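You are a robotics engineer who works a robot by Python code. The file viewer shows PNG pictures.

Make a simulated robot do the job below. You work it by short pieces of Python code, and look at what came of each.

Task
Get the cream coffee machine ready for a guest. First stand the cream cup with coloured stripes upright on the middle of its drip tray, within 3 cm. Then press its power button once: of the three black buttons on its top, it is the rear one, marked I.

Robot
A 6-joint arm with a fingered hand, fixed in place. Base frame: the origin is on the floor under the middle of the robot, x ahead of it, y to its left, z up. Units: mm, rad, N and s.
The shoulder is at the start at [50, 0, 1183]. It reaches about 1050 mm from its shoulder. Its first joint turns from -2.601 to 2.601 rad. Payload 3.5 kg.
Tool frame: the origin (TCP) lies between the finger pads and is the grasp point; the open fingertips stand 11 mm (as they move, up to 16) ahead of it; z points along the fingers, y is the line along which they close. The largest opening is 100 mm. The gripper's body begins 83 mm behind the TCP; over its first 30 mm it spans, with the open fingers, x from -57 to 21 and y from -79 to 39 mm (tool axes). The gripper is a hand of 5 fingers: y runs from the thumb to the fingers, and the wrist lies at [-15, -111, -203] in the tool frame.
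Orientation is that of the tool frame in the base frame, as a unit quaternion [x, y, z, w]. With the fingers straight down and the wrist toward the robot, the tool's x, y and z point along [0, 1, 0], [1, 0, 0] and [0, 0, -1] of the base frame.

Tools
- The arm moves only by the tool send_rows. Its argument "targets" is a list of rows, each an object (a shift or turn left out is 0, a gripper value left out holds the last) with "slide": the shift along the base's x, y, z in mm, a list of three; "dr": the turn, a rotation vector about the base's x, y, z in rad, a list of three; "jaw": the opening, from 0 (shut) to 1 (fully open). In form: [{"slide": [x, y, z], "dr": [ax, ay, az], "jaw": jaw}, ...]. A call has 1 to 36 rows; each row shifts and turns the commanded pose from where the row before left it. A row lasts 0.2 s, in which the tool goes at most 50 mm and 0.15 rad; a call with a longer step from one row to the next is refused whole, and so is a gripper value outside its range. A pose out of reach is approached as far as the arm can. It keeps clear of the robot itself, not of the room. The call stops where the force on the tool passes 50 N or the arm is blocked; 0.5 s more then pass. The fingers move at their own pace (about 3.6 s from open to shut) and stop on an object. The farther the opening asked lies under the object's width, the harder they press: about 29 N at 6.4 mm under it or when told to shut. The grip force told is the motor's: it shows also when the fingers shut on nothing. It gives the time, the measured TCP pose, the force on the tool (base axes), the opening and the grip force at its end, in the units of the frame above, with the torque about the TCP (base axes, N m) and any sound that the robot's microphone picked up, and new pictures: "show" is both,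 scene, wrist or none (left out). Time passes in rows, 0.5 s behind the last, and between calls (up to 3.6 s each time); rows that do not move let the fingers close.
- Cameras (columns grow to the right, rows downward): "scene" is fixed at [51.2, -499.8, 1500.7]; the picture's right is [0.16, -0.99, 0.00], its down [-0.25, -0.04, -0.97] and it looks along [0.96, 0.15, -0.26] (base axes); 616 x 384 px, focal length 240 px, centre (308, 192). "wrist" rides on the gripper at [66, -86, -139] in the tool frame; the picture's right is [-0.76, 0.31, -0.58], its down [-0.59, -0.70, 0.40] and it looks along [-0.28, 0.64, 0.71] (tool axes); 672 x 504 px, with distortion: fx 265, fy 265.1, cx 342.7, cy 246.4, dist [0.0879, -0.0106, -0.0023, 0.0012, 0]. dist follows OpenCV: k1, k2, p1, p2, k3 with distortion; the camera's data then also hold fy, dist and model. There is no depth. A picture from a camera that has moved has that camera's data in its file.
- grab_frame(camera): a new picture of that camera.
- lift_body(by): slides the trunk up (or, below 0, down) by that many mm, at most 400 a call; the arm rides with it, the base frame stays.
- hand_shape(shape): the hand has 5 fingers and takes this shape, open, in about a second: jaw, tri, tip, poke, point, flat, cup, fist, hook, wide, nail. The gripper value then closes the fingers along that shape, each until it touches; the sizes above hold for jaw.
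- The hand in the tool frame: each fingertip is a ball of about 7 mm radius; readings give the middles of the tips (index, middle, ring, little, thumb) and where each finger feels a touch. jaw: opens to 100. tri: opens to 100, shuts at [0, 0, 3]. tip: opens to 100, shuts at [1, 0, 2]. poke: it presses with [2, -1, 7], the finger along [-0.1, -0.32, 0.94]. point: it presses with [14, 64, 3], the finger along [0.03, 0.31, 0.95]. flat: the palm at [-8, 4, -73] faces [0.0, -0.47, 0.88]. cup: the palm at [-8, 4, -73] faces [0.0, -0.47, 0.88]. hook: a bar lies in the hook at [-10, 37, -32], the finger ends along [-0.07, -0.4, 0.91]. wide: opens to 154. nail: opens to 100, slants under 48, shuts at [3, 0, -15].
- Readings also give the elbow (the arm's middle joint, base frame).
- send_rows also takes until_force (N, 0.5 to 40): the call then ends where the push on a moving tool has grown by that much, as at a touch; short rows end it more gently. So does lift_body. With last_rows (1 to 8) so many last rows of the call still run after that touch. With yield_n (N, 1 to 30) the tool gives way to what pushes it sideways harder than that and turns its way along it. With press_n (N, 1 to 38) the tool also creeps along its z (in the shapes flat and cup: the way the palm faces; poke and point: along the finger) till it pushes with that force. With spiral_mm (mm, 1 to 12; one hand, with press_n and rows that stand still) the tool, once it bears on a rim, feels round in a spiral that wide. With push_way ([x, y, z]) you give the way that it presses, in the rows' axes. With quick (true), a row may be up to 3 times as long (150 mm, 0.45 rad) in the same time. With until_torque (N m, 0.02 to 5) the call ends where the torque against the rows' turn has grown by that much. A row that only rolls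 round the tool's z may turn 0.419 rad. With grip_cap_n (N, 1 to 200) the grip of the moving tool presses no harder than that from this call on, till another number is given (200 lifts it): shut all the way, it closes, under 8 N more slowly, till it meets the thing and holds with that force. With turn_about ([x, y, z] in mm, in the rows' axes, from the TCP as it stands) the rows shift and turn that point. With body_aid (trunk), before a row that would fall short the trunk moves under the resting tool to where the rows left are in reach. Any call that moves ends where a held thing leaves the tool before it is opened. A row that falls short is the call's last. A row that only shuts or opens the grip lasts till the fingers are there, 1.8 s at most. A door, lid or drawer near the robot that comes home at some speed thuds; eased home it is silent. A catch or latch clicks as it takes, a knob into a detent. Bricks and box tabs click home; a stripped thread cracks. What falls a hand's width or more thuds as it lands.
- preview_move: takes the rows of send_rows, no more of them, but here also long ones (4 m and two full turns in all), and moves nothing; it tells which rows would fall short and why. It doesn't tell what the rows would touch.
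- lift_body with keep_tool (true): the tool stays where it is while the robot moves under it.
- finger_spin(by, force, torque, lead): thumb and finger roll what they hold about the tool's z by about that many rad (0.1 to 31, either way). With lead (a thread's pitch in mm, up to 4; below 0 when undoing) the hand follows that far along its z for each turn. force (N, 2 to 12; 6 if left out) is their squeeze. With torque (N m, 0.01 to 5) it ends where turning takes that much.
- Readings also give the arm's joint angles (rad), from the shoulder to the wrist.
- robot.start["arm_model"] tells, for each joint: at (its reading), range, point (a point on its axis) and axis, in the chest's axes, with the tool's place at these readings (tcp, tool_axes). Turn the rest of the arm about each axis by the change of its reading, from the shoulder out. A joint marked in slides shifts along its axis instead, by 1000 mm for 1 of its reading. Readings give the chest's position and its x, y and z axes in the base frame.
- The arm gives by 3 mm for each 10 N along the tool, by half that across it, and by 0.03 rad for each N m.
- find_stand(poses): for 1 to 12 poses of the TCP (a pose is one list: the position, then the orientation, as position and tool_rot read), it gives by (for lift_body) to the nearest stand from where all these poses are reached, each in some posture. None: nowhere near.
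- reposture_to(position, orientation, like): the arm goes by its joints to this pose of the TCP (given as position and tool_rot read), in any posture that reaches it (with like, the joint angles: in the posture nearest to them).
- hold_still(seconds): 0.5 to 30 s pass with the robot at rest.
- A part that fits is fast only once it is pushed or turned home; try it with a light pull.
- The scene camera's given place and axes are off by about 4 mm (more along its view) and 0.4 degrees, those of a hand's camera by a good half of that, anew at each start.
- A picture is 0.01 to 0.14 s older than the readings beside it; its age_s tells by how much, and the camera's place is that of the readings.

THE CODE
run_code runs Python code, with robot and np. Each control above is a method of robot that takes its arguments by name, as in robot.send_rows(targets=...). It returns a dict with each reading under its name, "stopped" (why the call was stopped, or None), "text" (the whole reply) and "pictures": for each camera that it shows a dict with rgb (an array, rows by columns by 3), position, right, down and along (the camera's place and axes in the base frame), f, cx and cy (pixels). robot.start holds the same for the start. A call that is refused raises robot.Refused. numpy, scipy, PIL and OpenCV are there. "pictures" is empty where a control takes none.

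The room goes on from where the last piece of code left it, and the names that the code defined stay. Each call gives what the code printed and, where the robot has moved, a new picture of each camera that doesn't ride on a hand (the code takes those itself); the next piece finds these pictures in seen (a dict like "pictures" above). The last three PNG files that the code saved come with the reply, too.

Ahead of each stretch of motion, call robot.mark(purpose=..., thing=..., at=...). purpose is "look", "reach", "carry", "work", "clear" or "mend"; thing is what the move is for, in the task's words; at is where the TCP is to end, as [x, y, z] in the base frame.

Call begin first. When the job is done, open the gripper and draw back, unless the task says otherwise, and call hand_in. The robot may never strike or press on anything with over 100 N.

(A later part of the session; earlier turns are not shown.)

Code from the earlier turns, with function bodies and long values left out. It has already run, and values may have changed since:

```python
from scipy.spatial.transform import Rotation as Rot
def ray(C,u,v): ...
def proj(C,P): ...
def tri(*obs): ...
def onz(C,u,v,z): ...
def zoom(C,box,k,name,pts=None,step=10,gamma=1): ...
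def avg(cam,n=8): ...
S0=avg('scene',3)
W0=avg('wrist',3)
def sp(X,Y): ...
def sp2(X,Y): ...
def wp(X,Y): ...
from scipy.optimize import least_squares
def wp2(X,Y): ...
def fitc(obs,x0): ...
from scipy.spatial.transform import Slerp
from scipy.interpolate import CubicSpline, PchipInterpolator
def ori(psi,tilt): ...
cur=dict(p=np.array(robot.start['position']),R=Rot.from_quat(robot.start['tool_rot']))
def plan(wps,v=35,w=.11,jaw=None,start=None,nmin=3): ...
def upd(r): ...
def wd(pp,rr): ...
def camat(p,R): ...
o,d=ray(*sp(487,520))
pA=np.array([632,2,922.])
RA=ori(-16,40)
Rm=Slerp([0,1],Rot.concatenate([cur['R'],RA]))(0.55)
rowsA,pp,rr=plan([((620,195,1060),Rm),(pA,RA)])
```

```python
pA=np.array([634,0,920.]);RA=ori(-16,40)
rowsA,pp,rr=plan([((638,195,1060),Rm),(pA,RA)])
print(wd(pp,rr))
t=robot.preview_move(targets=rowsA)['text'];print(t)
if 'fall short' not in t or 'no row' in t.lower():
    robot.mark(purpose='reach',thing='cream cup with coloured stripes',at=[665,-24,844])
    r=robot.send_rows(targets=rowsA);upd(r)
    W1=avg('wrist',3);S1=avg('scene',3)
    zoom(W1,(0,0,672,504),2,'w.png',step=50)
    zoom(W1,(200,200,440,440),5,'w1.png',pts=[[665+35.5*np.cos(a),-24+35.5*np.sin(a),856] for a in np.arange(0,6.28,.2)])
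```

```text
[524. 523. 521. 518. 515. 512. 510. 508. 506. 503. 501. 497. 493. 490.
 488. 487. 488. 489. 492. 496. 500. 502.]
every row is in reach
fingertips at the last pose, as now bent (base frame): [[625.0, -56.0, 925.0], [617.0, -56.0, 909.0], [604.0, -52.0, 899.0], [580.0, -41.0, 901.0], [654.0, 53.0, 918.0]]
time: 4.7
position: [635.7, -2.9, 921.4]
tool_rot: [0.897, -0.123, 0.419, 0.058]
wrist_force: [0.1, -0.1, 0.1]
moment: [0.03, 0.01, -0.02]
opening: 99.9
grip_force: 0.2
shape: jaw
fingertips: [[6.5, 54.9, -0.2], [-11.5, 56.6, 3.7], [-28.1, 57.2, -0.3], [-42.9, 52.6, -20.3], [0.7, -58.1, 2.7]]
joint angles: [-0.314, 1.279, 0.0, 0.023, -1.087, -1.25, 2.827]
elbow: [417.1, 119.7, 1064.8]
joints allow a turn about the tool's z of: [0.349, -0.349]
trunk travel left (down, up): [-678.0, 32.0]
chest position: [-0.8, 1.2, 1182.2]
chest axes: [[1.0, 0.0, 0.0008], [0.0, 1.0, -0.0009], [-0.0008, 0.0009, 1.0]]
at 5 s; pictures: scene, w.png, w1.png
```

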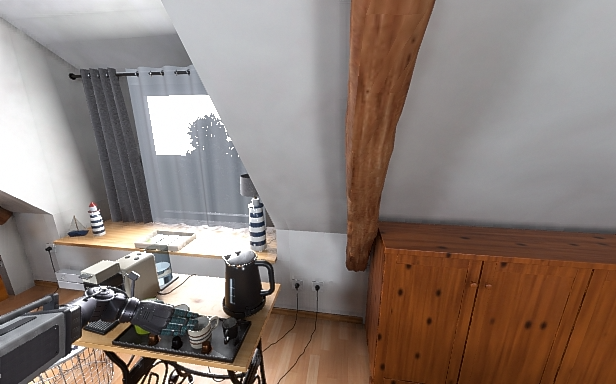

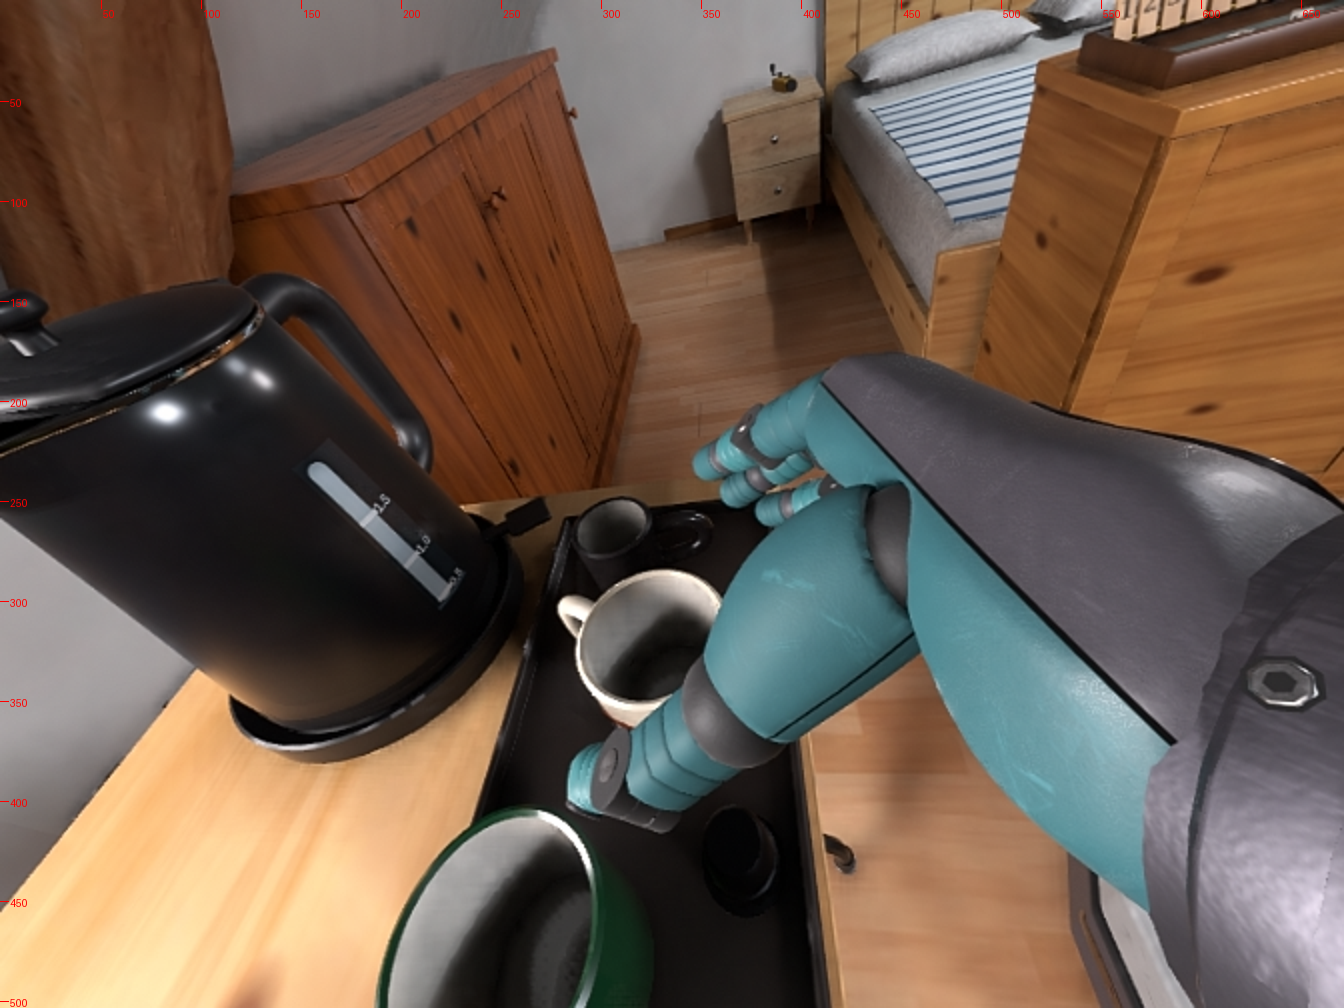

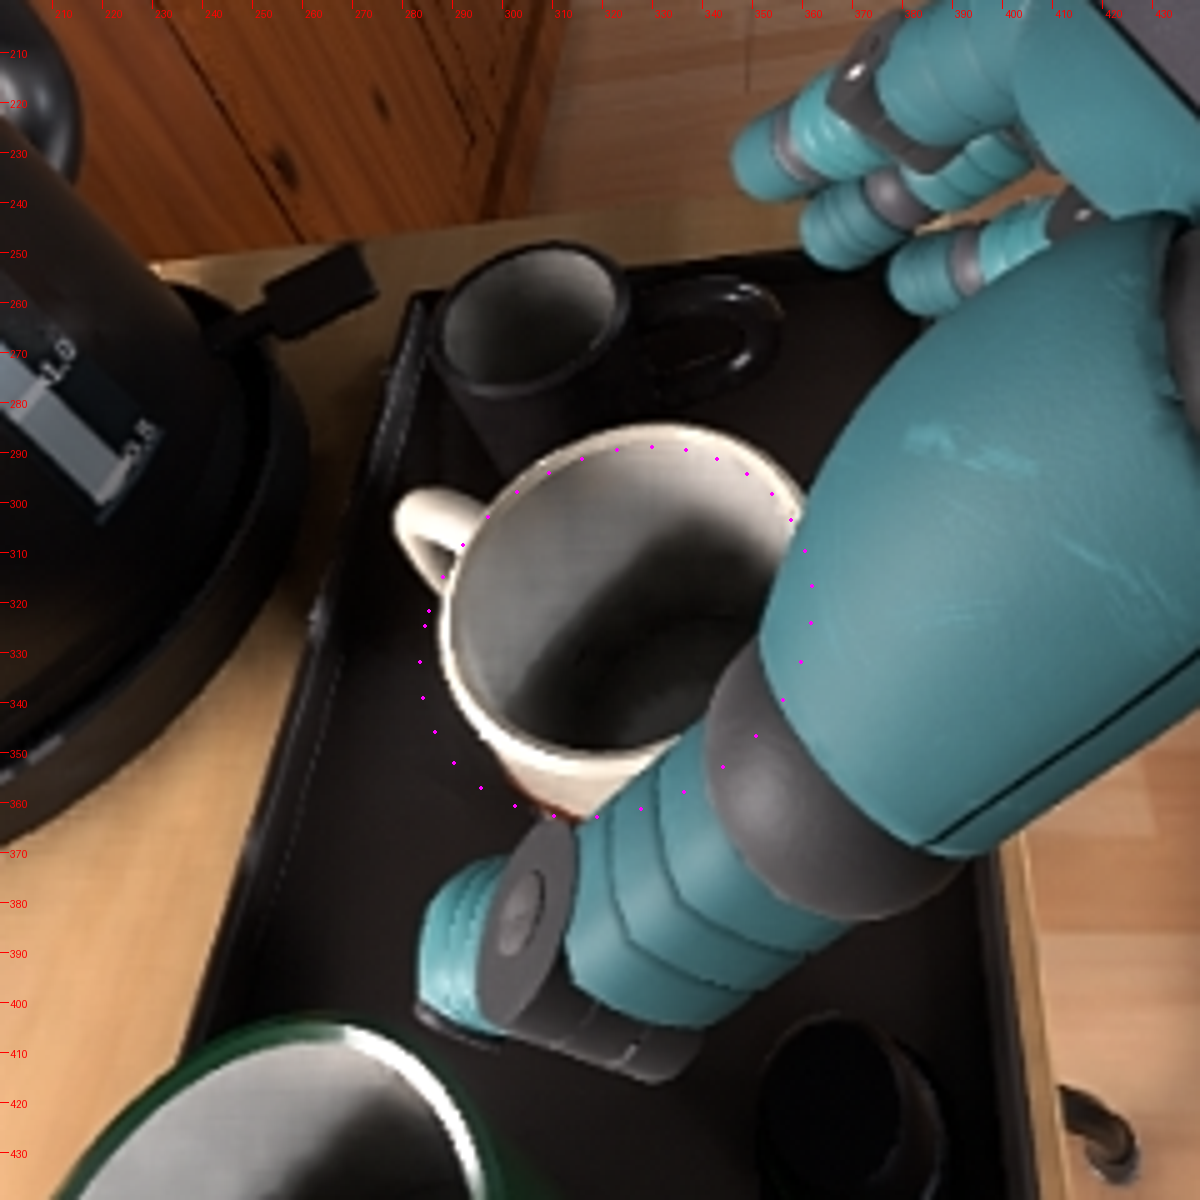

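```python
def w1p(X,Y):return (W1,200+X/5-.5,200+Y/5-.5)
def w1f(X,Y):return (W1,X/2-.5,Y/2-.5)
oS=[sp2(*p) for p in [(370,375),(385,335),(430,292),(480,268),(535,256),(585,272),(603,310),(585,355),(540,392),(480,415),(430,420),(390,405)]]
oW0=[wp2(*p) for p in [(837,365),(851,410),(847,470),(827,515),(790,546),(750,541),(712,512),(684,472)]]
oW1=[w1p(*p) for p in [(806,497),(770,458),(720,431),(660,423),(600,434),(540,463),(490,508),(455,565),(440,630),(450,685),(490,735),(550,762),(620,765)]]
print('S+W1',fitc(oS+oW1,[665,-24,856,35]));print('W0+W1',fitc(oW0+oW1,[665,-24,856,35]));print('all',fitc(oS+oW0+oW1,[665,-24,856,35]))
print('dkgreen',fitc([sp2(*p) for p in [(180,245),(205,195),(260,158),(335,138),(385,160),(392,205),(345,250),(280,277),(215,282)]]+[w1f(*p) for p in [(377,990),(395,920),(440,855),(490,815),(535,808),(580,835),(603,890),(600,960)]],[703,81,860,35]))
print('blk',tri(sp2(796,328),wp2(935,413),w1p(532,318)))
print('caps mid',tri(sp2(267,487),w1f(735,845)))
print('tray BR',tri(sp2(1012,315),w1p(415,297)))
print('handle',tri(sp2(680,275),w1p(400,505)), onz(*w1p(400,510),845),onz(*w1p(475,530),850))
print('blk handle',tri(sp2(760,440),w1p(775,310),wp2(908,625)))
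for t in r['fingertips']:print(proj(W1,cur['p']+cur['R'].apply(t)).round(1))
zoom(S1,(60,260,260,380),7,'s1.png',pts=[cur['p']+cur['R'].apply(t) for t in r['fingertips']+[[66,-86,-139],[-15,-111,-203]]],gamma=.7)
```

```text
S+W1 (array([660.3, -26.8, 860.6,  35. ]), array([ 2.2,  1.3,  0.5, -0.1,  0.9, -0. ,  0.4,  1.3,  0.8,  0. ,  0.6,
        0.7, -1.2, -1.3, -0.9, -0.5, -0.3, -0. ,  0.1,  0.2,  0.4,  0.2,
       -0.8, -1.8, -2.5]))
W0+W1 (array([668. , -36.8, 845.2,  35.4]), array([-0.7, -0.1, -2.3, -3.8, -3.1, -2.4, -0.9,  1.3,  3.5,  2.8,  2.4,
        1.8,  1.1,  0.5, -0. , -0.2,  0.1,  0.3, -0. , -0.2,  0. ]))
all (array([661.6, -25.9, 859.1,  34.6]), array([ 2.7,  2. ,  1.3,  0.7,  1.6,  0.5,  0.8,  1.6,  1.1,  0.3,  0.9,
        1.2, -2.1, -1.8, -4. , -5.2, -3.7, -2.3, -0.2,  2.4,  1.1,  1.3,
        1.9,  2.1,  2. ,  1.7,  1.1,  0.5, -0. , -0.7, -2. , -3.1, -3.7]))
dkgreen (array([698.4,  75.8, 865.4,  35.1]), array([ 0. ,  0.5,  0.6,  1. , -2.2,  0.6,  0.7,  0.2,  0.9, -1.6,  0.4,
        0.2,  1. ,  0.2, -0.6, -0.7, -1.3]))
blk (array([ 702.4, -113.9,  836.4]), [0.6, 3.2, 3.2])
caps mid (array([631.7,  41.2, 816.8]), [1.5, 1.5])
tray BR (array([ 758.2, -169.2,  797.9]), [1.0, 1.0])
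handle (array([719.1, -62.1, 839.5]), [1.7, 1.7]) [717.6 -57.9 845. ] [697.6 -47.8 850. ]
blk handle (array([ 648.9, -120.4,  830. ]), [10.4, 7.2, 3.8])
[[352.9 232.2]]
[[367.2 246.4]]
[[385.5 255.9]]
[[416.5 261.8]]
[[295.  391.9]]
at 5 s; pictures: s1.png
```

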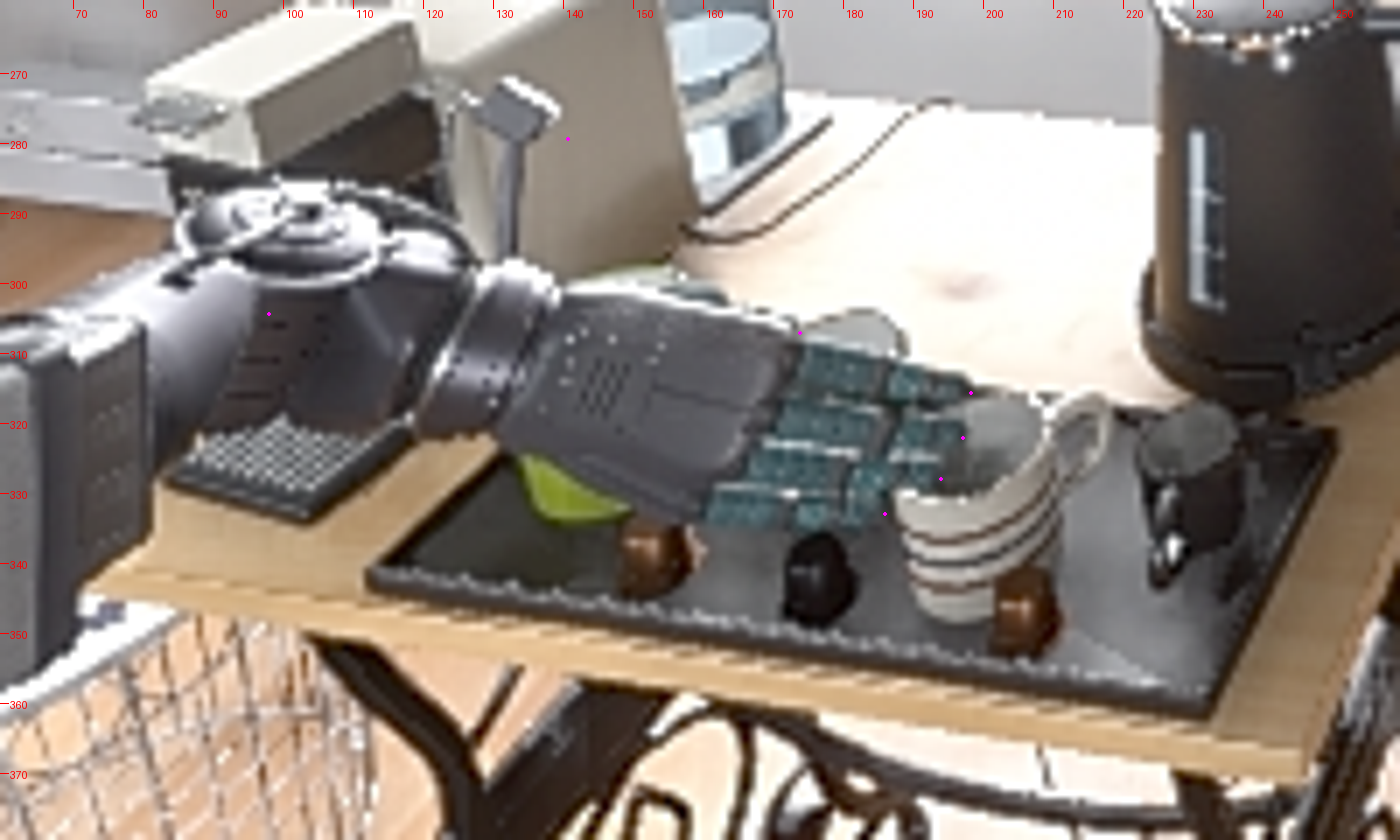

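```python
r1=r;p1=cur['p'].copy();R1=cur['R']
PT={'btnI':[sp(790,140),wp(972,239)],'btnS':[sp(675,170),wp(872,234)],'btnL':[sp(766,186),wp(982,342)],
 'tableFL':[sp(62,1000),wp(52,878)],'lidFL':[sp(208,318),wp(578,443)],'lidFR':[sp(358,348),wp(797,636)],'lidBR':[sp(585,222),wp(938,460)],'lidBL':[sp(440,203),wp(752,288)],
 'dripFL':[sp(234,872),wp(234,795)],'dripFR':[sp(435,925),wp(487,982)],'dripBL':[sp(520,675),wp(455,592)],'dripBR':[sp(706,718),wp(673,765)],
 'trayFL':[sp(522,1015),wp(603,1155)],'knot':[sp2(475,108),wp(1162,852)],'lidFRbot':[sp(372,440),wp(735,697)],'logo':[sp(317,492),wp(587,653)],
 'tableFR':[sp2(962,772),wp2(978,925)],'trayFR':[sp2(828,698),wp2(917,835)],'capsR':[sp2(563,535),wp2(725,595)],'capsL':[sp(932,950),wp2(200,228)],
 'blk':[sp2(796,328),wp2(935,413),w1p(532,318)],'capsM':[sp2(267,487),w1f(735,845)],'trayBR':[sp2(1012,315),w1p(415,297)]}
CI={'cup':(oS+oW0+oW1,[662,-26,859,35]),
 'dk':([sp2(*p) for p in [(180,245),(205,195),(260,158),(335,138),(385,160),(392,205),(345,250),(280,277),(215,282)]]+[w1f(*p) for p in [(377,990),(395,920),(440,855),(490,815),(535,808),(580,835),(603,890),(600,960)]],[698,76,865,35]),
 'lime':([sp(*p) for p in [(718,710),(760,648),(850,595),(930,577),(988,610),(950,678),(870,725),(770,746)]]+[wp(*p) for p in [(884,940),(905,878),(960,850),(1040,882),(1087,980),(1065,1065),(1010,1095),(925,1055)]],[695,205,874,42])}
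KN=[(p1+R1.apply(r1['fingertips'][0]),w1p(769,160)),(p1+R1.apply(r1['fingertips'][1]),w1p(836,232)),(p1+R1.apply(r1['fingertips'][2]),w1p(924,278)),(p1+R1.apply(r1['fingertips'][0]),(S0,196,315))]
def adj(C,q):
    q=q[6:12] if 'dist' in C else q[:6]
    M=np.stack([C['right'],C['down'],C['along']],1);D=dict(C)
    D['position']=C['position']+M@q[:3];M=M@Rot.from_rotvec(np.radians(q[3:])).as_matrix()
    D['right'],D['down'],D['along']=M.T;D['cx']=C['cx']-.5;D['cy']=C['cy']-.5;return D
def res(x):
    q=x[:12];cs={id(C):adj(C,q) for C in(S0,W0,W1)};e=list(q/np.array([4,4,6,.4,.4,.4,2.3,2.3,3,.23,.23,.23]));i=12
    for n,ob in PT.items():
        for C,u,v in ob:e+=list((proj(cs[id(C)],x[i:i+3])[0]-[u,v])/.7)
        i+=3
    for n,(ob,_) in CI.items():
        p=x[i:i+4];i+=4
        for C,u,v in ob:
            o,d=ray(cs[id(C)],u,v);s_=(p[2]-o[2])/d[2];e.append((np.linalg.norm((o+d*s_)[:2]-p[:2])-p[3])/(s_/250*.9))
    for P,(C,u,v) in KN:e+=list((proj(cs[id(C)],P)[0]-[u,v])/1.2)
    return np.array(e)
x0=np.r_[np.zeros(12),np.concatenate([tri(*o)[0] for o in PT.values()]),np.concatenate([c[1] for c in CI.values()])]
sol=least_squares(res,x0,loss='soft_l1');Q=sol.x[:12];print(Q.round(2),sol.cost);i=12
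for n in PT:print(n,sol.x[i:i+3].round(1));i+=3
for n in CI:print(n,sol.x[i:i+4].round(1));i+=4
# arm model
am=robot.start['arm_model']
def fk(q):
    T=np.eye(4)
    for j in range(7):
        a=np.array(am['axis'][j]);pt=np.array(am['point'][j]);dq=q[j]-am['at'][j];M=np.eye(4)
        if am['slides'][j]:M[:3,3]=a*dq*1000
        else:
            M[:3,:3]=Rot.from_rotvec(a*dq).as_matrix();M[:3,3]=pt-M[:3,:3]@pt
        T=T@M
    return T[:3,:3]@am['tcp']+T[:3,3]+[-1,1.5,1182.2],Rot.from_matrix(T[:3,:3]@np.array(am['tool_axes']).T)
def ik(p,R,q0):
    def f(q):
        a,b=fk(q);return np.r_[a-p,300*(b*R.inv()).as_rotvec(),q[2]]
    return least_squares(f,q0).x
print(fk(r['joint angles'])[0])
for p,R in [((665,-30,845),ori(-8,40)),((665,-30,845),ori(-8,45)),((665,-30,930),ori(-12,40)),((600,250,950),ori(-10,40)),((585,386,870),ori(-8,40)),((682,376,860),ori(-15,40)),((682,376,860),ori(-25,40))]:print(p,ik(np.array(p),R,r['joint angles']).round(3))
```

```text
[ 1.25  0.05 -0.1  -0.16  0.22  0.16 -0.63 -0.08 -3.6  -0.12  0.04 -0.03] 8.674129123365402
btnI [855.6 355.9 980.3]
btnS [825.8 382.7 980.3]
btnL [821.1 335.3 979.5]
tableFL [600.2 451.7 775.5]
lidFL [ 670.1  409.9 1010.1]
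lidFR [ 664.1  342.1 1007.5]
lidBR [ 742.3  333.7 1006.9]
lidBL [ 746.4  400.8 1009.3]
dripFL [642.3 428.3 792.3]
dripFR [632.4 331.8 792.2]
dripBL [745.1 417.2 792.4]
dripBR [734.5 319.5 794.5]
trayFL [605.4 268.5 789.3]
knot [848.  104.8 780.4]
lidFRbot [661.  341.7 973.2]
logo [664.3 376.7 944.4]
tableFR [ 601.  -219.1  773.9]
trayFR [ 607.7 -173.2  789.1]
capsR [630.6 -69.4 809.1]
capsL [637.  132.1 808.8]
blk [ 702.6 -118.6  832.5]
capsM [633.8  41.3 809.2]
trayBR [ 761.2 -173.1  791. ]
cup [663.4 -29.4 854.3  35.4]
dk [704.   76.1 856.7  35.9]
lime [695.9 201.2 870.2  42.1]
[636.9259215   -2.58944579 918.02765188]
(665, -30, 845) [-0.217  1.143  0.     0.046 -1.186 -0.996  2.865]
(665, -30, 845) [-0.209  1.175  0.     0.049 -1.092 -1.027  2.733]
(665, -30, 930) [-0.233  1.305 -0.     0.027 -1.094 -1.138  2.735]
(600, 250, 950) [-0.762  1.371  0.     0.093 -1.017 -1.589  2.918]
(585, 386, 870) [-0.93   1.28  -0.     0.196 -0.977 -1.648  3.065]
(682, 376, 860) [-0.809  1.297 -0.     0.275 -0.978 -1.659  3.051]
(682, 376, 860) [-0.801  1.309  0.     0.308 -0.921 -1.796  3.136]
at 5 s; pictures: none, as the robot has not moved
```

```python
cupc=np.array([663.4,-29.4,854.3])
pG=np.array([664.8,-29.2,842.]);RG=ori(10,44)
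rowsG,pp,rr=plan([((650,-29,886),ori(-3,42.5)),(pG,RG)],v=14,w=.06)
print(len(rowsG),wd(pp,rr))
for p,R in zip(pp,rr):
    T=p+R.apply(r['fingertips']);dr_=np.linalg.norm(T[:,:2]-cupc[:2],axis=1)-35.4
    print(p.round(),(np.hypot(dr_,np.maximum(0,T[:,2]-854.3))-7).round())
print(robot.preview_move(targets=rowsG)['text'])
WC=[((666,-27,885),ori(0,44)),((660,30,965),ori(-12,44)),((612,215,962),ori(-8,44)),((578,345,900),ori(-6,44)),((610,381,866),ori(-8,44)),((682,375,862),ori(-9,44))]
rowsC,pc,rc=plan(WC,start=dict(p=pG,R=RG),v=35)
print(len(rowsC),wd(pc,rc))
for p,R in list(zip(pc,rc))+[(np.array([682,375,852]),ori(-9,44))]:print(p.round(),ik(p,R,r['joint angles']).round(3))
def longrows(wps,st=None):
    st=st or cur;p,R=st['p'],st['R'];o=[]
    for a,b in wps:
        o.append(dict(slide=(np.array(a)-p).tolist(),dr=(b*R.inv()).as_rotvec().tolist()));p,R=np.array(a),b
    return o
print(robot.preview_move(targets=longrows([((650,-29,886),ori(-3,42.5)),(pG,RG)]+WC+[((682,375,848),ori(-9,44))]))['text'])
```

```text
10 [501. 499. 495. 490. 487. 486. 486. 487. 489. 491. 492.]
[636.  -3. 921.] [66. 52. 48. 61. 74.]
[637.  -6. 919.] [64. 50. 45. 59. 70.]
[639. -13. 913.] [59. 45. 41. 54. 62.]
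[643. -21. 905.] [51. 38. 35. 48. 51.]
[646. -27. 895.] [43. 32. 31. 43. 40.]
[650. -29. 886.] [35. 25. 26. 38. 31.]
[654. -29. 876.] [26. 18. 21. 33. 24.]
[657. -29. 865.] [17. 15. 20. 30. 18.]
[661. -29. 854.] [13. 14. 18. 27. 16.]
[664. -29. 846.] [13. 14. 18. 26. 16.]
[665. -29. 842.] [13. 14. 18. 26. 16.]
every row is in reach
fingertips at the last pose, as now bent (base frame): [[679.0, -82.0, 845.0], [670.0, -85.0, 830.0], [656.0, -88.0, 820.0], [630.0, -88.0, 824.0], [658.0, 29.0, 839.0]]
20 [492. 492. 494. 497. 499. 510. 519. 522. 527. 534. 544. 555. 568. 584.
 602. 623. 657. 690. 711. 727. 735.]
[665. -29. 842.] [-0.119  1.13  -0.     0.012 -1.17  -0.667  2.599]
[665. -29. 851.] [-0.132  1.15  -0.     0.012 -1.149 -0.716  2.599]
[666. -28. 869.] [-0.158  1.19  -0.     0.013 -1.113 -0.816  2.602]
[666. -24. 897.] [-0.195  1.254  0.     0.016 -1.068 -0.955  2.602]
[664.  -7. 934.] [-0.25   1.332 -0.     0.019 -1.03  -1.101  2.596]
[661.  19. 961.] [-0.316  1.392 -0.     0.03  -1.009 -1.249  2.618]
[658.  45. 965.] [-0.37   1.402  0.     0.039 -1.005 -1.321  2.653]
[651.  76. 965.] [-0.429  1.403 -0.     0.042 -1.003 -1.36   2.678]
[641. 110. 964.] [-0.496  1.404  0.     0.047 -1.    -1.405  2.707]
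[631. 147. 964.] [-0.565  1.405 -0.     0.054 -0.994 -1.452  2.736]
[621. 183. 963.] [-0.631  1.406 -0.     0.064 -0.988 -1.497  2.764]
[612. 217. 962.] [-0.69   1.407  0.     0.075 -0.982 -1.536  2.788]
[602. 249. 955.] [-0.746  1.399  0.     0.088 -0.975 -1.57   2.821]
[591. 281. 941.] [-0.799  1.379  0.     0.104 -0.966 -1.595  2.863]
[583. 312. 923.] [-0.846  1.354 -0.     0.122 -0.957 -1.612  2.905]
[578. 340. 904.] [-0.882  1.33   0.     0.143 -0.949 -1.62   2.941]
[587. 366. 882.] [-0.897  1.308 -0.     0.177 -0.94  -1.63   2.975]
[612. 381. 866.] [-0.881  1.297  0.     0.21  -0.938 -1.627  2.986]
[643. 380. 863.] [-0.846  1.301 -0.     0.231 -0.946 -1.608  2.968]
[668. 377. 862.] [-0.816  1.306  0.     0.247 -0.953 -1.592  2.95 ]
[682. 375. 862.] [-0.8    1.309 -0.     0.255 -0.957 -1.583  2.94 ]
[682 375 852] [-0.8    1.296 -0.     0.258 -0.957 -1.575  2.951]
every row is in reach
fingertips at the last pose, as now bent (base frame): [[678.0, 321.0, 851.0], [669.0, 320.0, 836.0], [654.0, 323.0, 826.0], [630.0, 331.0, 830.0], [694.0, 433.0, 845.0]]
at 5 s; pictures: scene
```

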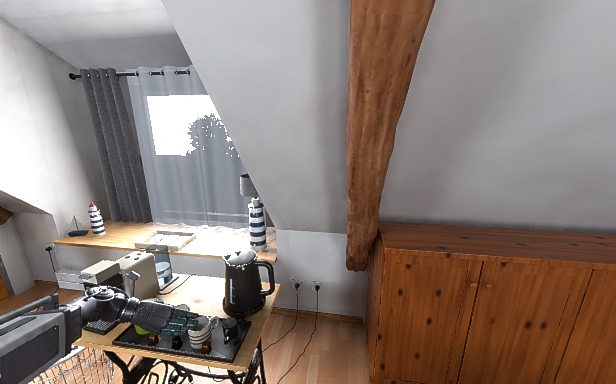

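```python
RG=ori(10,45)
rowsG,pp,rr=plan([((650,-29,886),ori(-3,43)),(pG,RG)],v=14,w=.06)
robot.mark(purpose='reach',thing='cream cup with coloured stripes',at=pG.tolist())
r=robot.send_rows(targets=rowsG);upd(r)
print(np.degrees((cur['R']*RG.inv()).as_rotvec()))
def circ(c,rad):return [[c[0]+rad*np.cos(a),c[1]+rad*np.sin(a),c[2]] for a in np.arange(0,6.28,.2)]
W2=adj(avg('wrist',3),Q);S2=adj(avg('scene',3),Q)
zoom(W2,(200,180,460,440),4,'w1.png',pts=circ(cupc,35.4))
zoom(S2,(100,280,260,380),8,'s1.png',gamma=.7)
```

```text
time: 7.2
position: [664.9, -29.2, 839.7]
tool_rot: [0.92, 0.08, 0.382, -0.032]
wrist_force: [-0.4, -0.4, -0.4]
moment: [0.01, -0.01, -0.02]
opening: 99.9
grip_force: 0.1
shape: jaw
fingertips: [[6.5, 54.9, -0.2], [-11.5, 56.6, 3.7], [-28.1, 57.2, -0.3], [-42.9, 52.6, -20.3], [0.7, -58.1, 2.7]]
joint angles: [-0.12, 1.133, 0.0, 0.016, -1.148, -0.677, 2.571]
elbow: [402.8, 44.5, 1013.7]
joints allow a turn about the tool's z of: [1.745, -0.349]
trunk travel left (down, up): [-678.0, 32.0]
chest position: [0.1, 0.1, 1182.8]
chest axes: [[1.0, 0.0, 0.0008], [0.0, 1.0, -0.0007], [-0.0008, 0.0007, 1.0]]
[-0.11141641 -0.10790579 -0.11370993]
at 7 s; pictures: scene, w1.png, s1.png
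```

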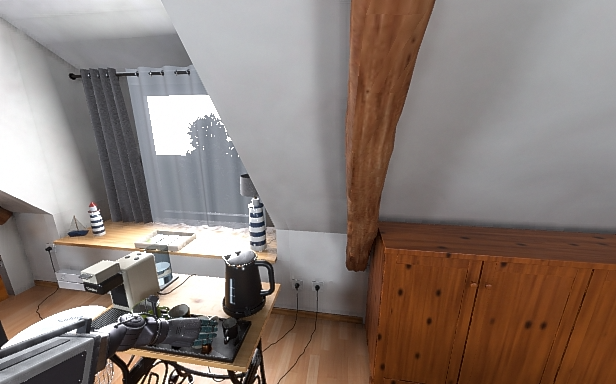

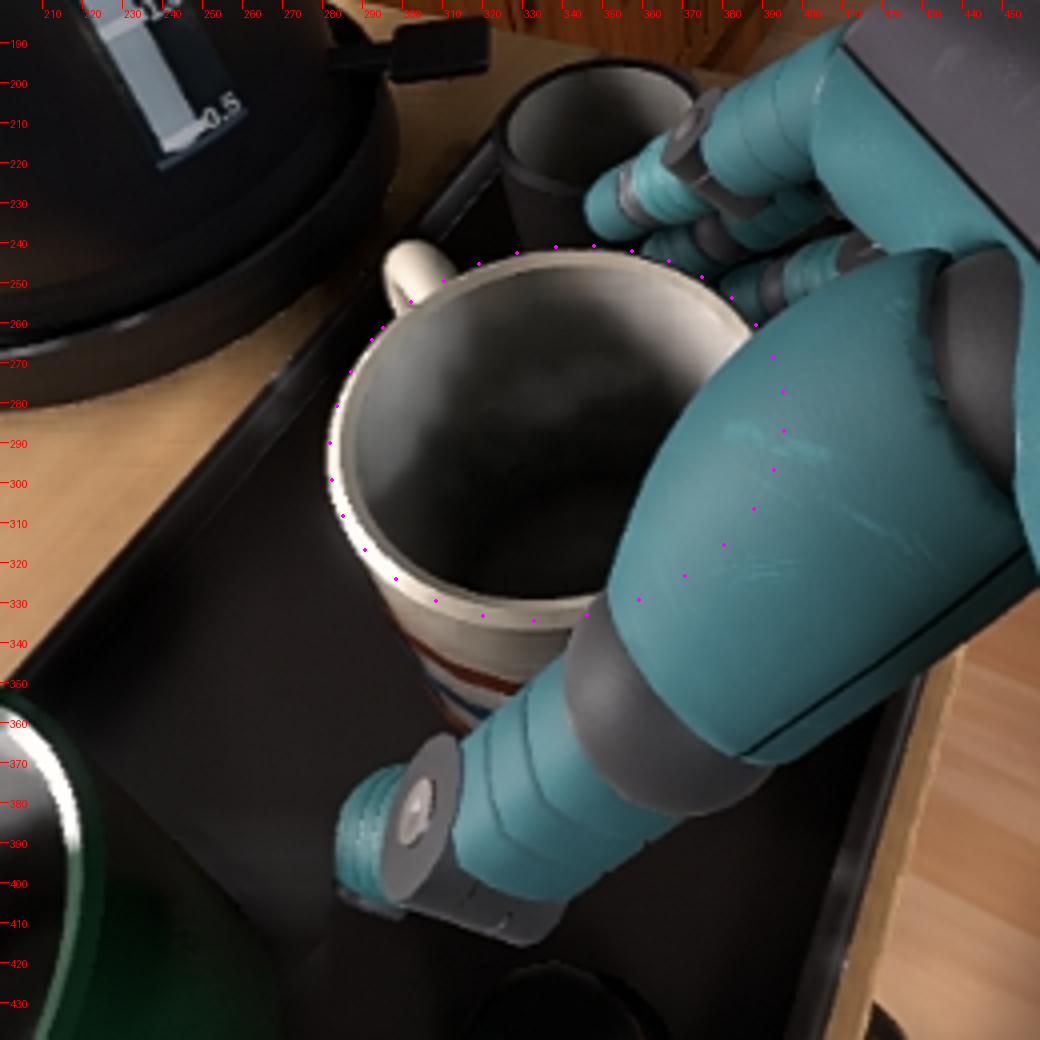

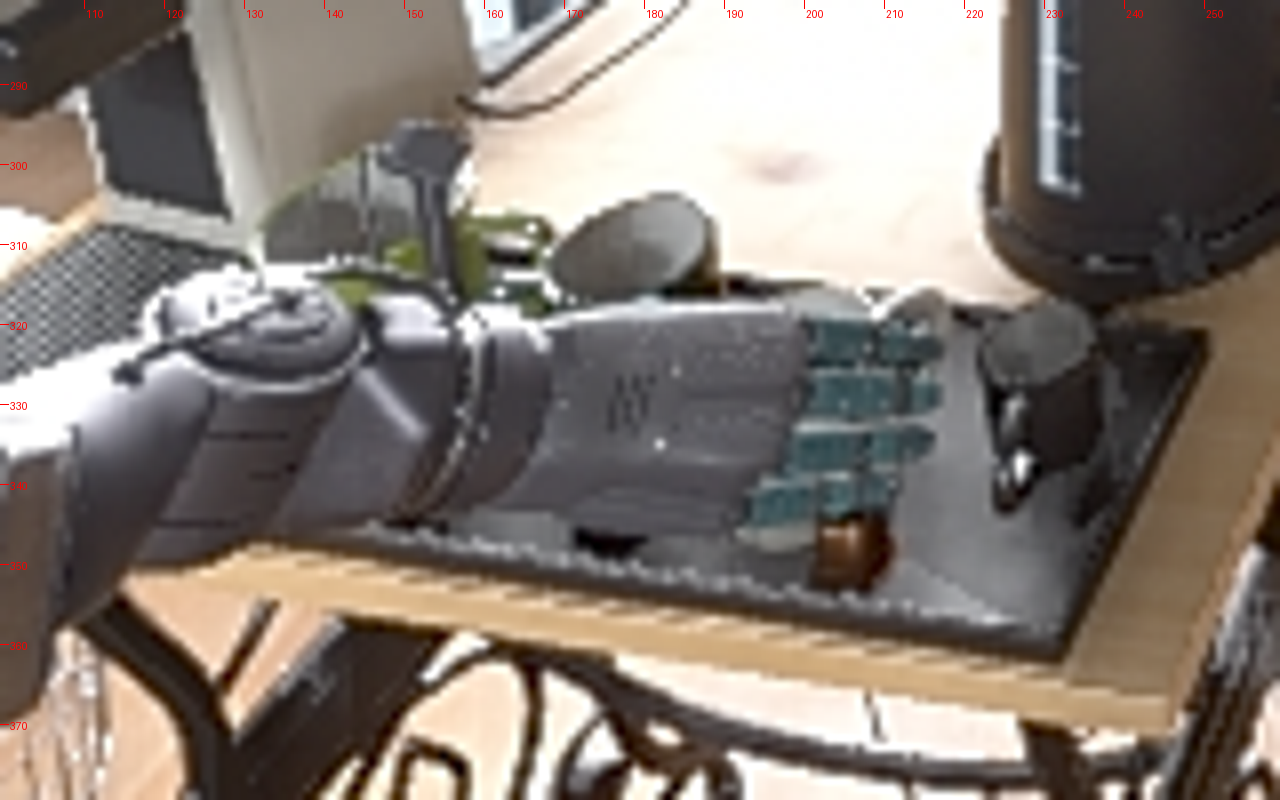

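```python
r=robot.send_rows(targets=[dict(slide=[0,0,1.5],jaw=.85),dict(jaw=.6),dict()],grip_cap_n=16);upd(r)
W3=adj(avg('wrist',3),Q)
zoom(W3,(200,180,460,440),4,'w1.png',pts=circ(cupc,35.4))
```

```text
time: 9.7
position: [665.3, -27.7, 842.9]
tool_rot: [0.92, 0.08, 0.382, -0.033]
wrist_force: [-1.0, 0.9, 1.3]
mean force: [-0.26, 0.15, 1.11]
moment: [0.08, 0.0, 0.02]
opening: 61.1
grip_force: 7.4
shape: jaw
fingertips: [[7.0, 39.6, 3.2], [-10.6, 41.0, 4.5], [-27.9, 36.4, 0.6], [-42.7, 34.2, -12.8], [1.0, -42.1, 3.1]]
touch: [[6.6, 35.6, -5.1], -, [-26.1, 29.7, 1.9], -, [-0.3, -37.1, 1.1]]
joint angles: [-0.12, 1.136, 0.0, 0.014, -1.14, -0.679, 2.564]
elbow: [404.4, 47.7, 1016.2]
joints allow a turn about the tool's z of: [1.745, -0.349]
trunk travel left (down, up): [-678.0, 32.0]
chest position: [-0.1, 0.1, 1182.8]
chest axes: [[1.0, 0.0, 0.001], [0.0, 1.0, -0.0008], [-0.001, 0.0008, 1.0]]
at 10 s; pictures: scene, w1.png
```

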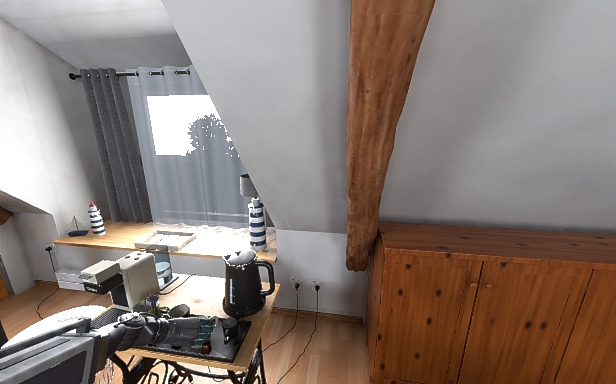

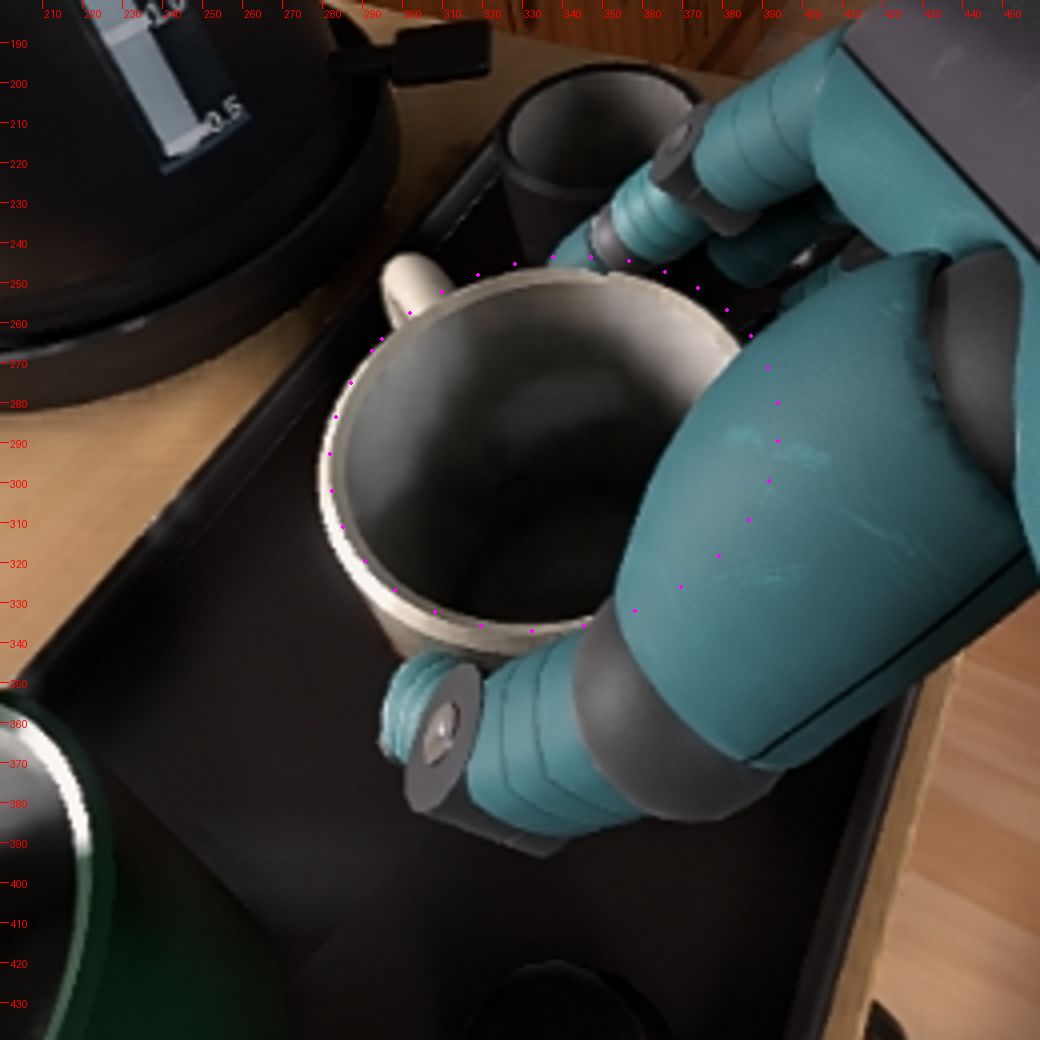

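```python
pGr=cur['p'].copy();RGr=cur['R']
robot.mark(purpose='carry',thing='cream cup with coloured stripes',at=[684,375,855])
rows,pp,rr=plan([((666,-27,890),ori(0,45))],v=14,w=.06)
r=robot.send_rows(targets=[dict(jaw=.54)]+rows);upd(r)
W4=adj(avg('wrist',3),Q);S4=adj(avg('scene',3),Q)
def held(pts):return cur['p']+(cur['R']*RGr.inv()).apply(np.array(pts)-pGr)
cm=circ(cupc,35.4)+circ([663.4,-29.4,780],30)
zoom(W4,(200,180,460,440),4,'w1.png',pts=held(cm))
zoom(S4,(120,270,260,370),9,'s1.png',gamma=.7,pts=held(cm))
```

```text
time: 11.4
position: [667.3, -26.9, 888.3]
tool_rot: [0.924, 0.0, 0.381, 0.0]
wrist_force: [0.4, 0.5, -2.2]
moment: [-0.01, 0.02, 0.0]
opening: 59.3
grip_force: 16.3
shape: jaw
fingertips: [[5.7, 38.2, 3.7], [-10.8, 38.9, 2.7], [-28.2, 35.2, -0.7], [-43.6, 32.2, -12.0], [0.0, -40.7, 3.8]]
touch: [[5.9, 35.2, -5.8], [-9.5, 34.5, 4.7], [-25.9, 30.1, 1.3], -, [-1.0, -37.4, 3.1]]
joint angles: [-0.178, 1.243, 0.0, 0.019, -1.054, -0.92, 2.564]
elbow: [420.2, 68.1, 1055.1]
joints allow a turn about the tool's z of: [1.222, -0.175]
trunk travel left (down, up): [-678.0, 32.0]
chest position: [0.3, 0.1, 1182.8]
chest axes: [[1.0, 0.0, 0.0006], [0.0, 1.0, -0.0008], [-0.0006, 0.0008, 1.0]]
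at 11 s; pictures: scene, w1.png, s1.png
```

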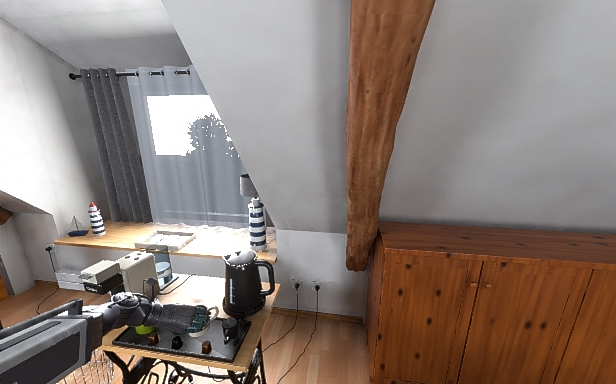

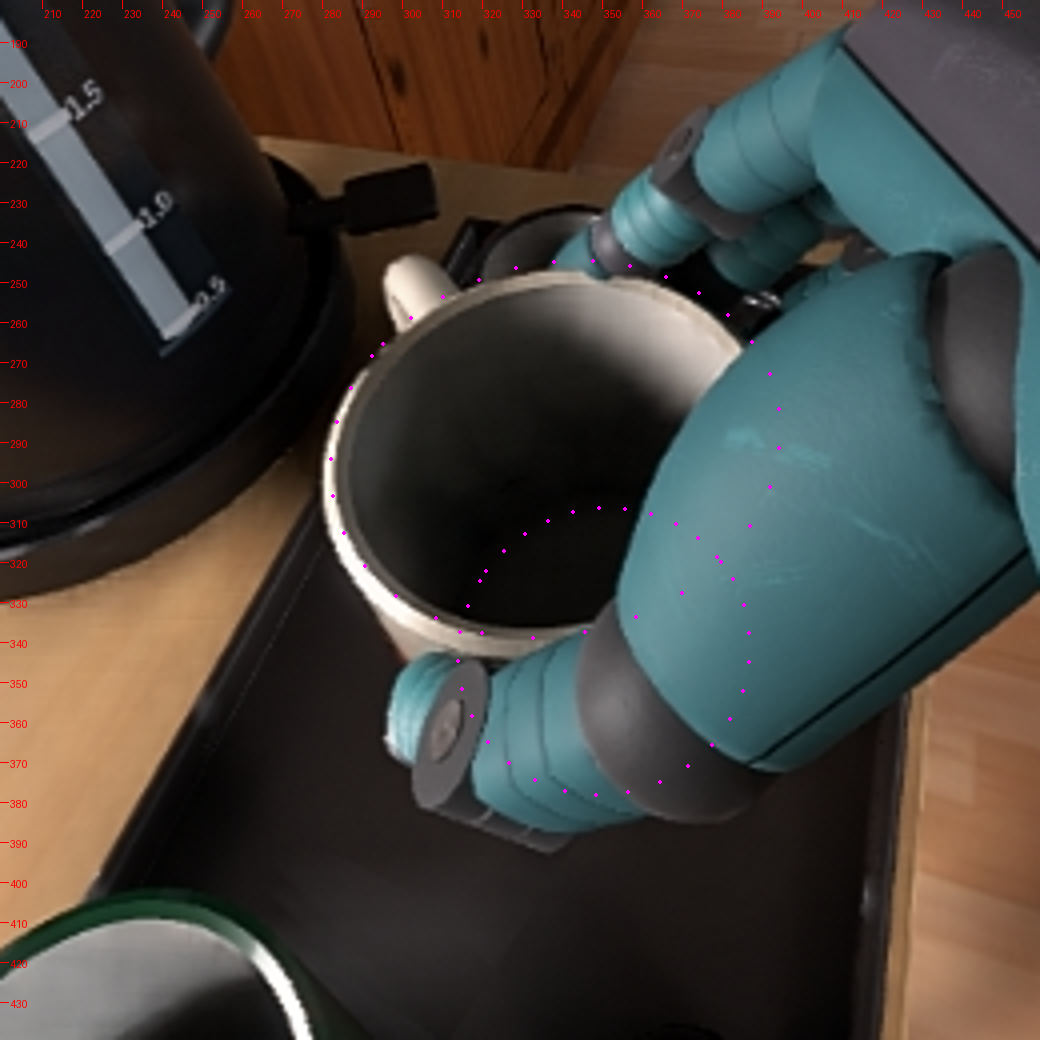

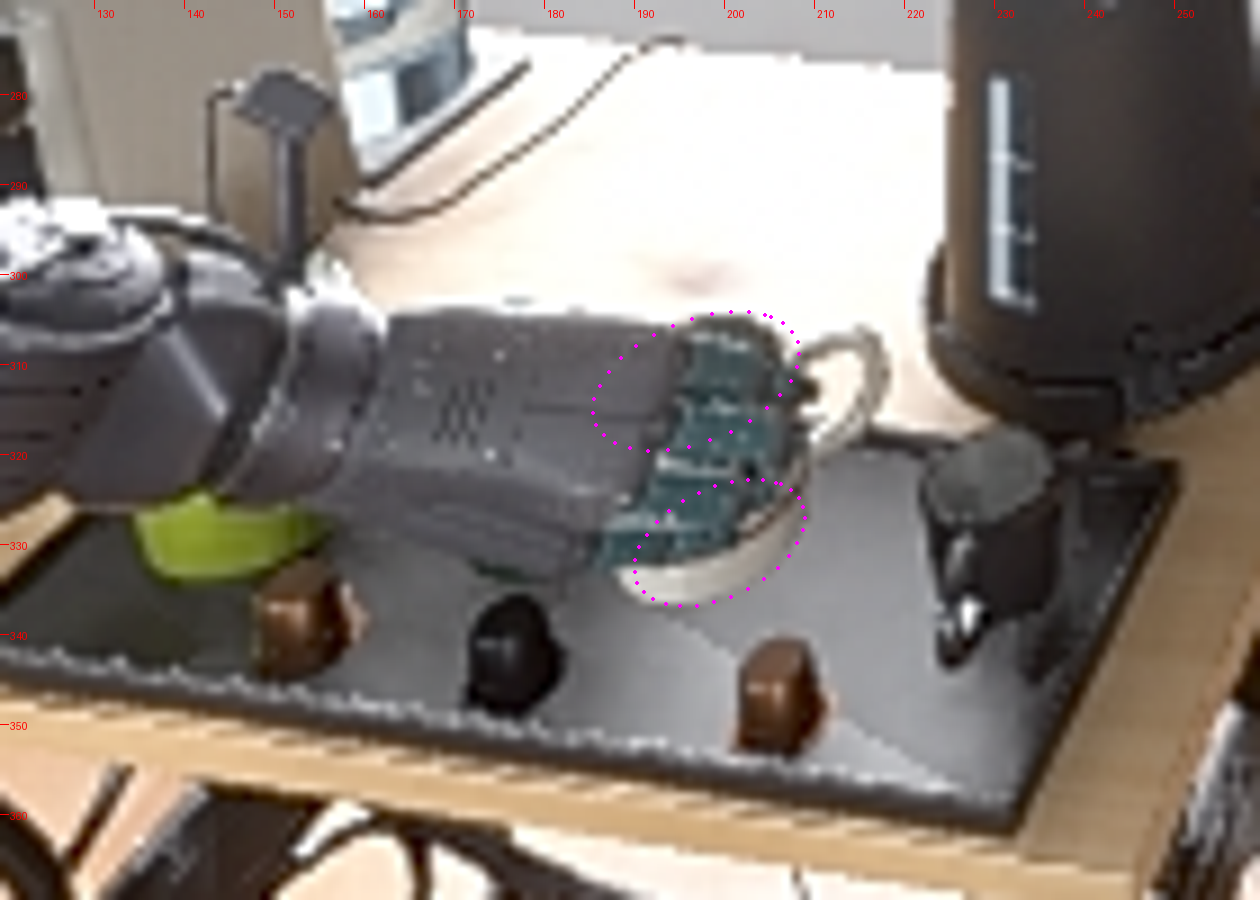

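```python
WC=[((658,35,952),ori(-11,45)),((612,215,950),ori(-7,45)),((586,340,900),ori(-5,45)),((622,380,868),ori(-7,45))]
rowsC,pc,rc=plan(WC,v=32)
print(len(rowsC),wd(pc,rc),max(ik(p,R,r['joint angles'])[6] for p,R in zip(pc,rc)));print(pc.round())
t=robot.preview_move(targets=rowsC)['text'];print(t)
if t.startswith('every row'):
    r=robot.send_rows(targets=rowsC);upd(r)
    W5=adj(avg('wrist',3),Q);S5=adj(avg('scene',3),Q)
    P3={n:sol.x[12+3*i:15+3*i] for i,n in enumerate(PT)}
    zoom(W5,(0,0,672,504),2,'w1.png',pts=list(held(cm))+list(P3.values()),step=50,gamma=.7)
    zoom(S5,(0,240,170,360),8,'s1.png',gamma=.7,pts=held(cm))
```

```text
17 [498. 498. 500. 507. 518. 521. 524. 530. 537. 547. 558. 572. 588. 606.
 625. 655. 680. 692.] 2.9506548228345233
[[667. -27. 888.]
 [667. -20. 899.]
 [665.  -7. 919.]
 [661.  15. 944.]
 [657.  40. 952.]
 [651.  67. 952.]
 [643.  98. 952.]
 [635. 130. 951.]
 [626. 162. 951.]
 [617. 194. 950.]
 [610. 224. 949.]
 [602. 255. 942.]
 [594. 285. 930.]
 [588. 314. 915.]
 [586. 339. 900.]
 [597. 361. 885.]
 [613. 374. 874.]
 [622. 380. 868.]]
every row is in reach
fingertips at the last pose, as now bent (base frame): [[623.0, 341.0, 871.0], [610.0, 341.0, 859.0], [597.0, 347.0, 849.0], [578.0, 353.0, 847.0], [629.0, 420.0, 866.0]]
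time: 16.0
position: [622.4, 379.5, 869.1]
tool_rot: [0.922, -0.058, 0.382, 0.026]
wrist_force: [-0.2, -0.5, -2.2]
moment: [0.03, 0.01, 0.01]
opening: 59.0
grip_force: 16.1
shape: jaw
fingertips: [[5.7, 38.2, 3.7], [-11.1, 39.1, 4.5], [-28.2, 35.2, -0.7], [-43.6, 32.2, -12.0], [0.0, -40.7, 3.8]]
touch: [[4.9, 35.4, -6.5], [-9.9, 33.7, 4.4], [-25.9, 30.2, 2.2], -, [-0.9, -37.1, 3.7]]
joint angles: [-0.866, 1.309, 0.0, 0.211, -0.934, -1.613, 2.95]
elbow: [419.9, 430.6, 1028.0]
joints allow a turn about the tool's z of: [0.0, -2.618]
trunk travel left (down, up): [-678.0, 32.0]
chest position: [-1.1, 2.4, 1182.9]
chest axes: [[1.0, 0.0, 0.0007], [0.0, 1.0, -0.0018], [-0.0007, 0.0018, 1.0]]
at 16 s; pictures: scene, w1.png, s1.png
```

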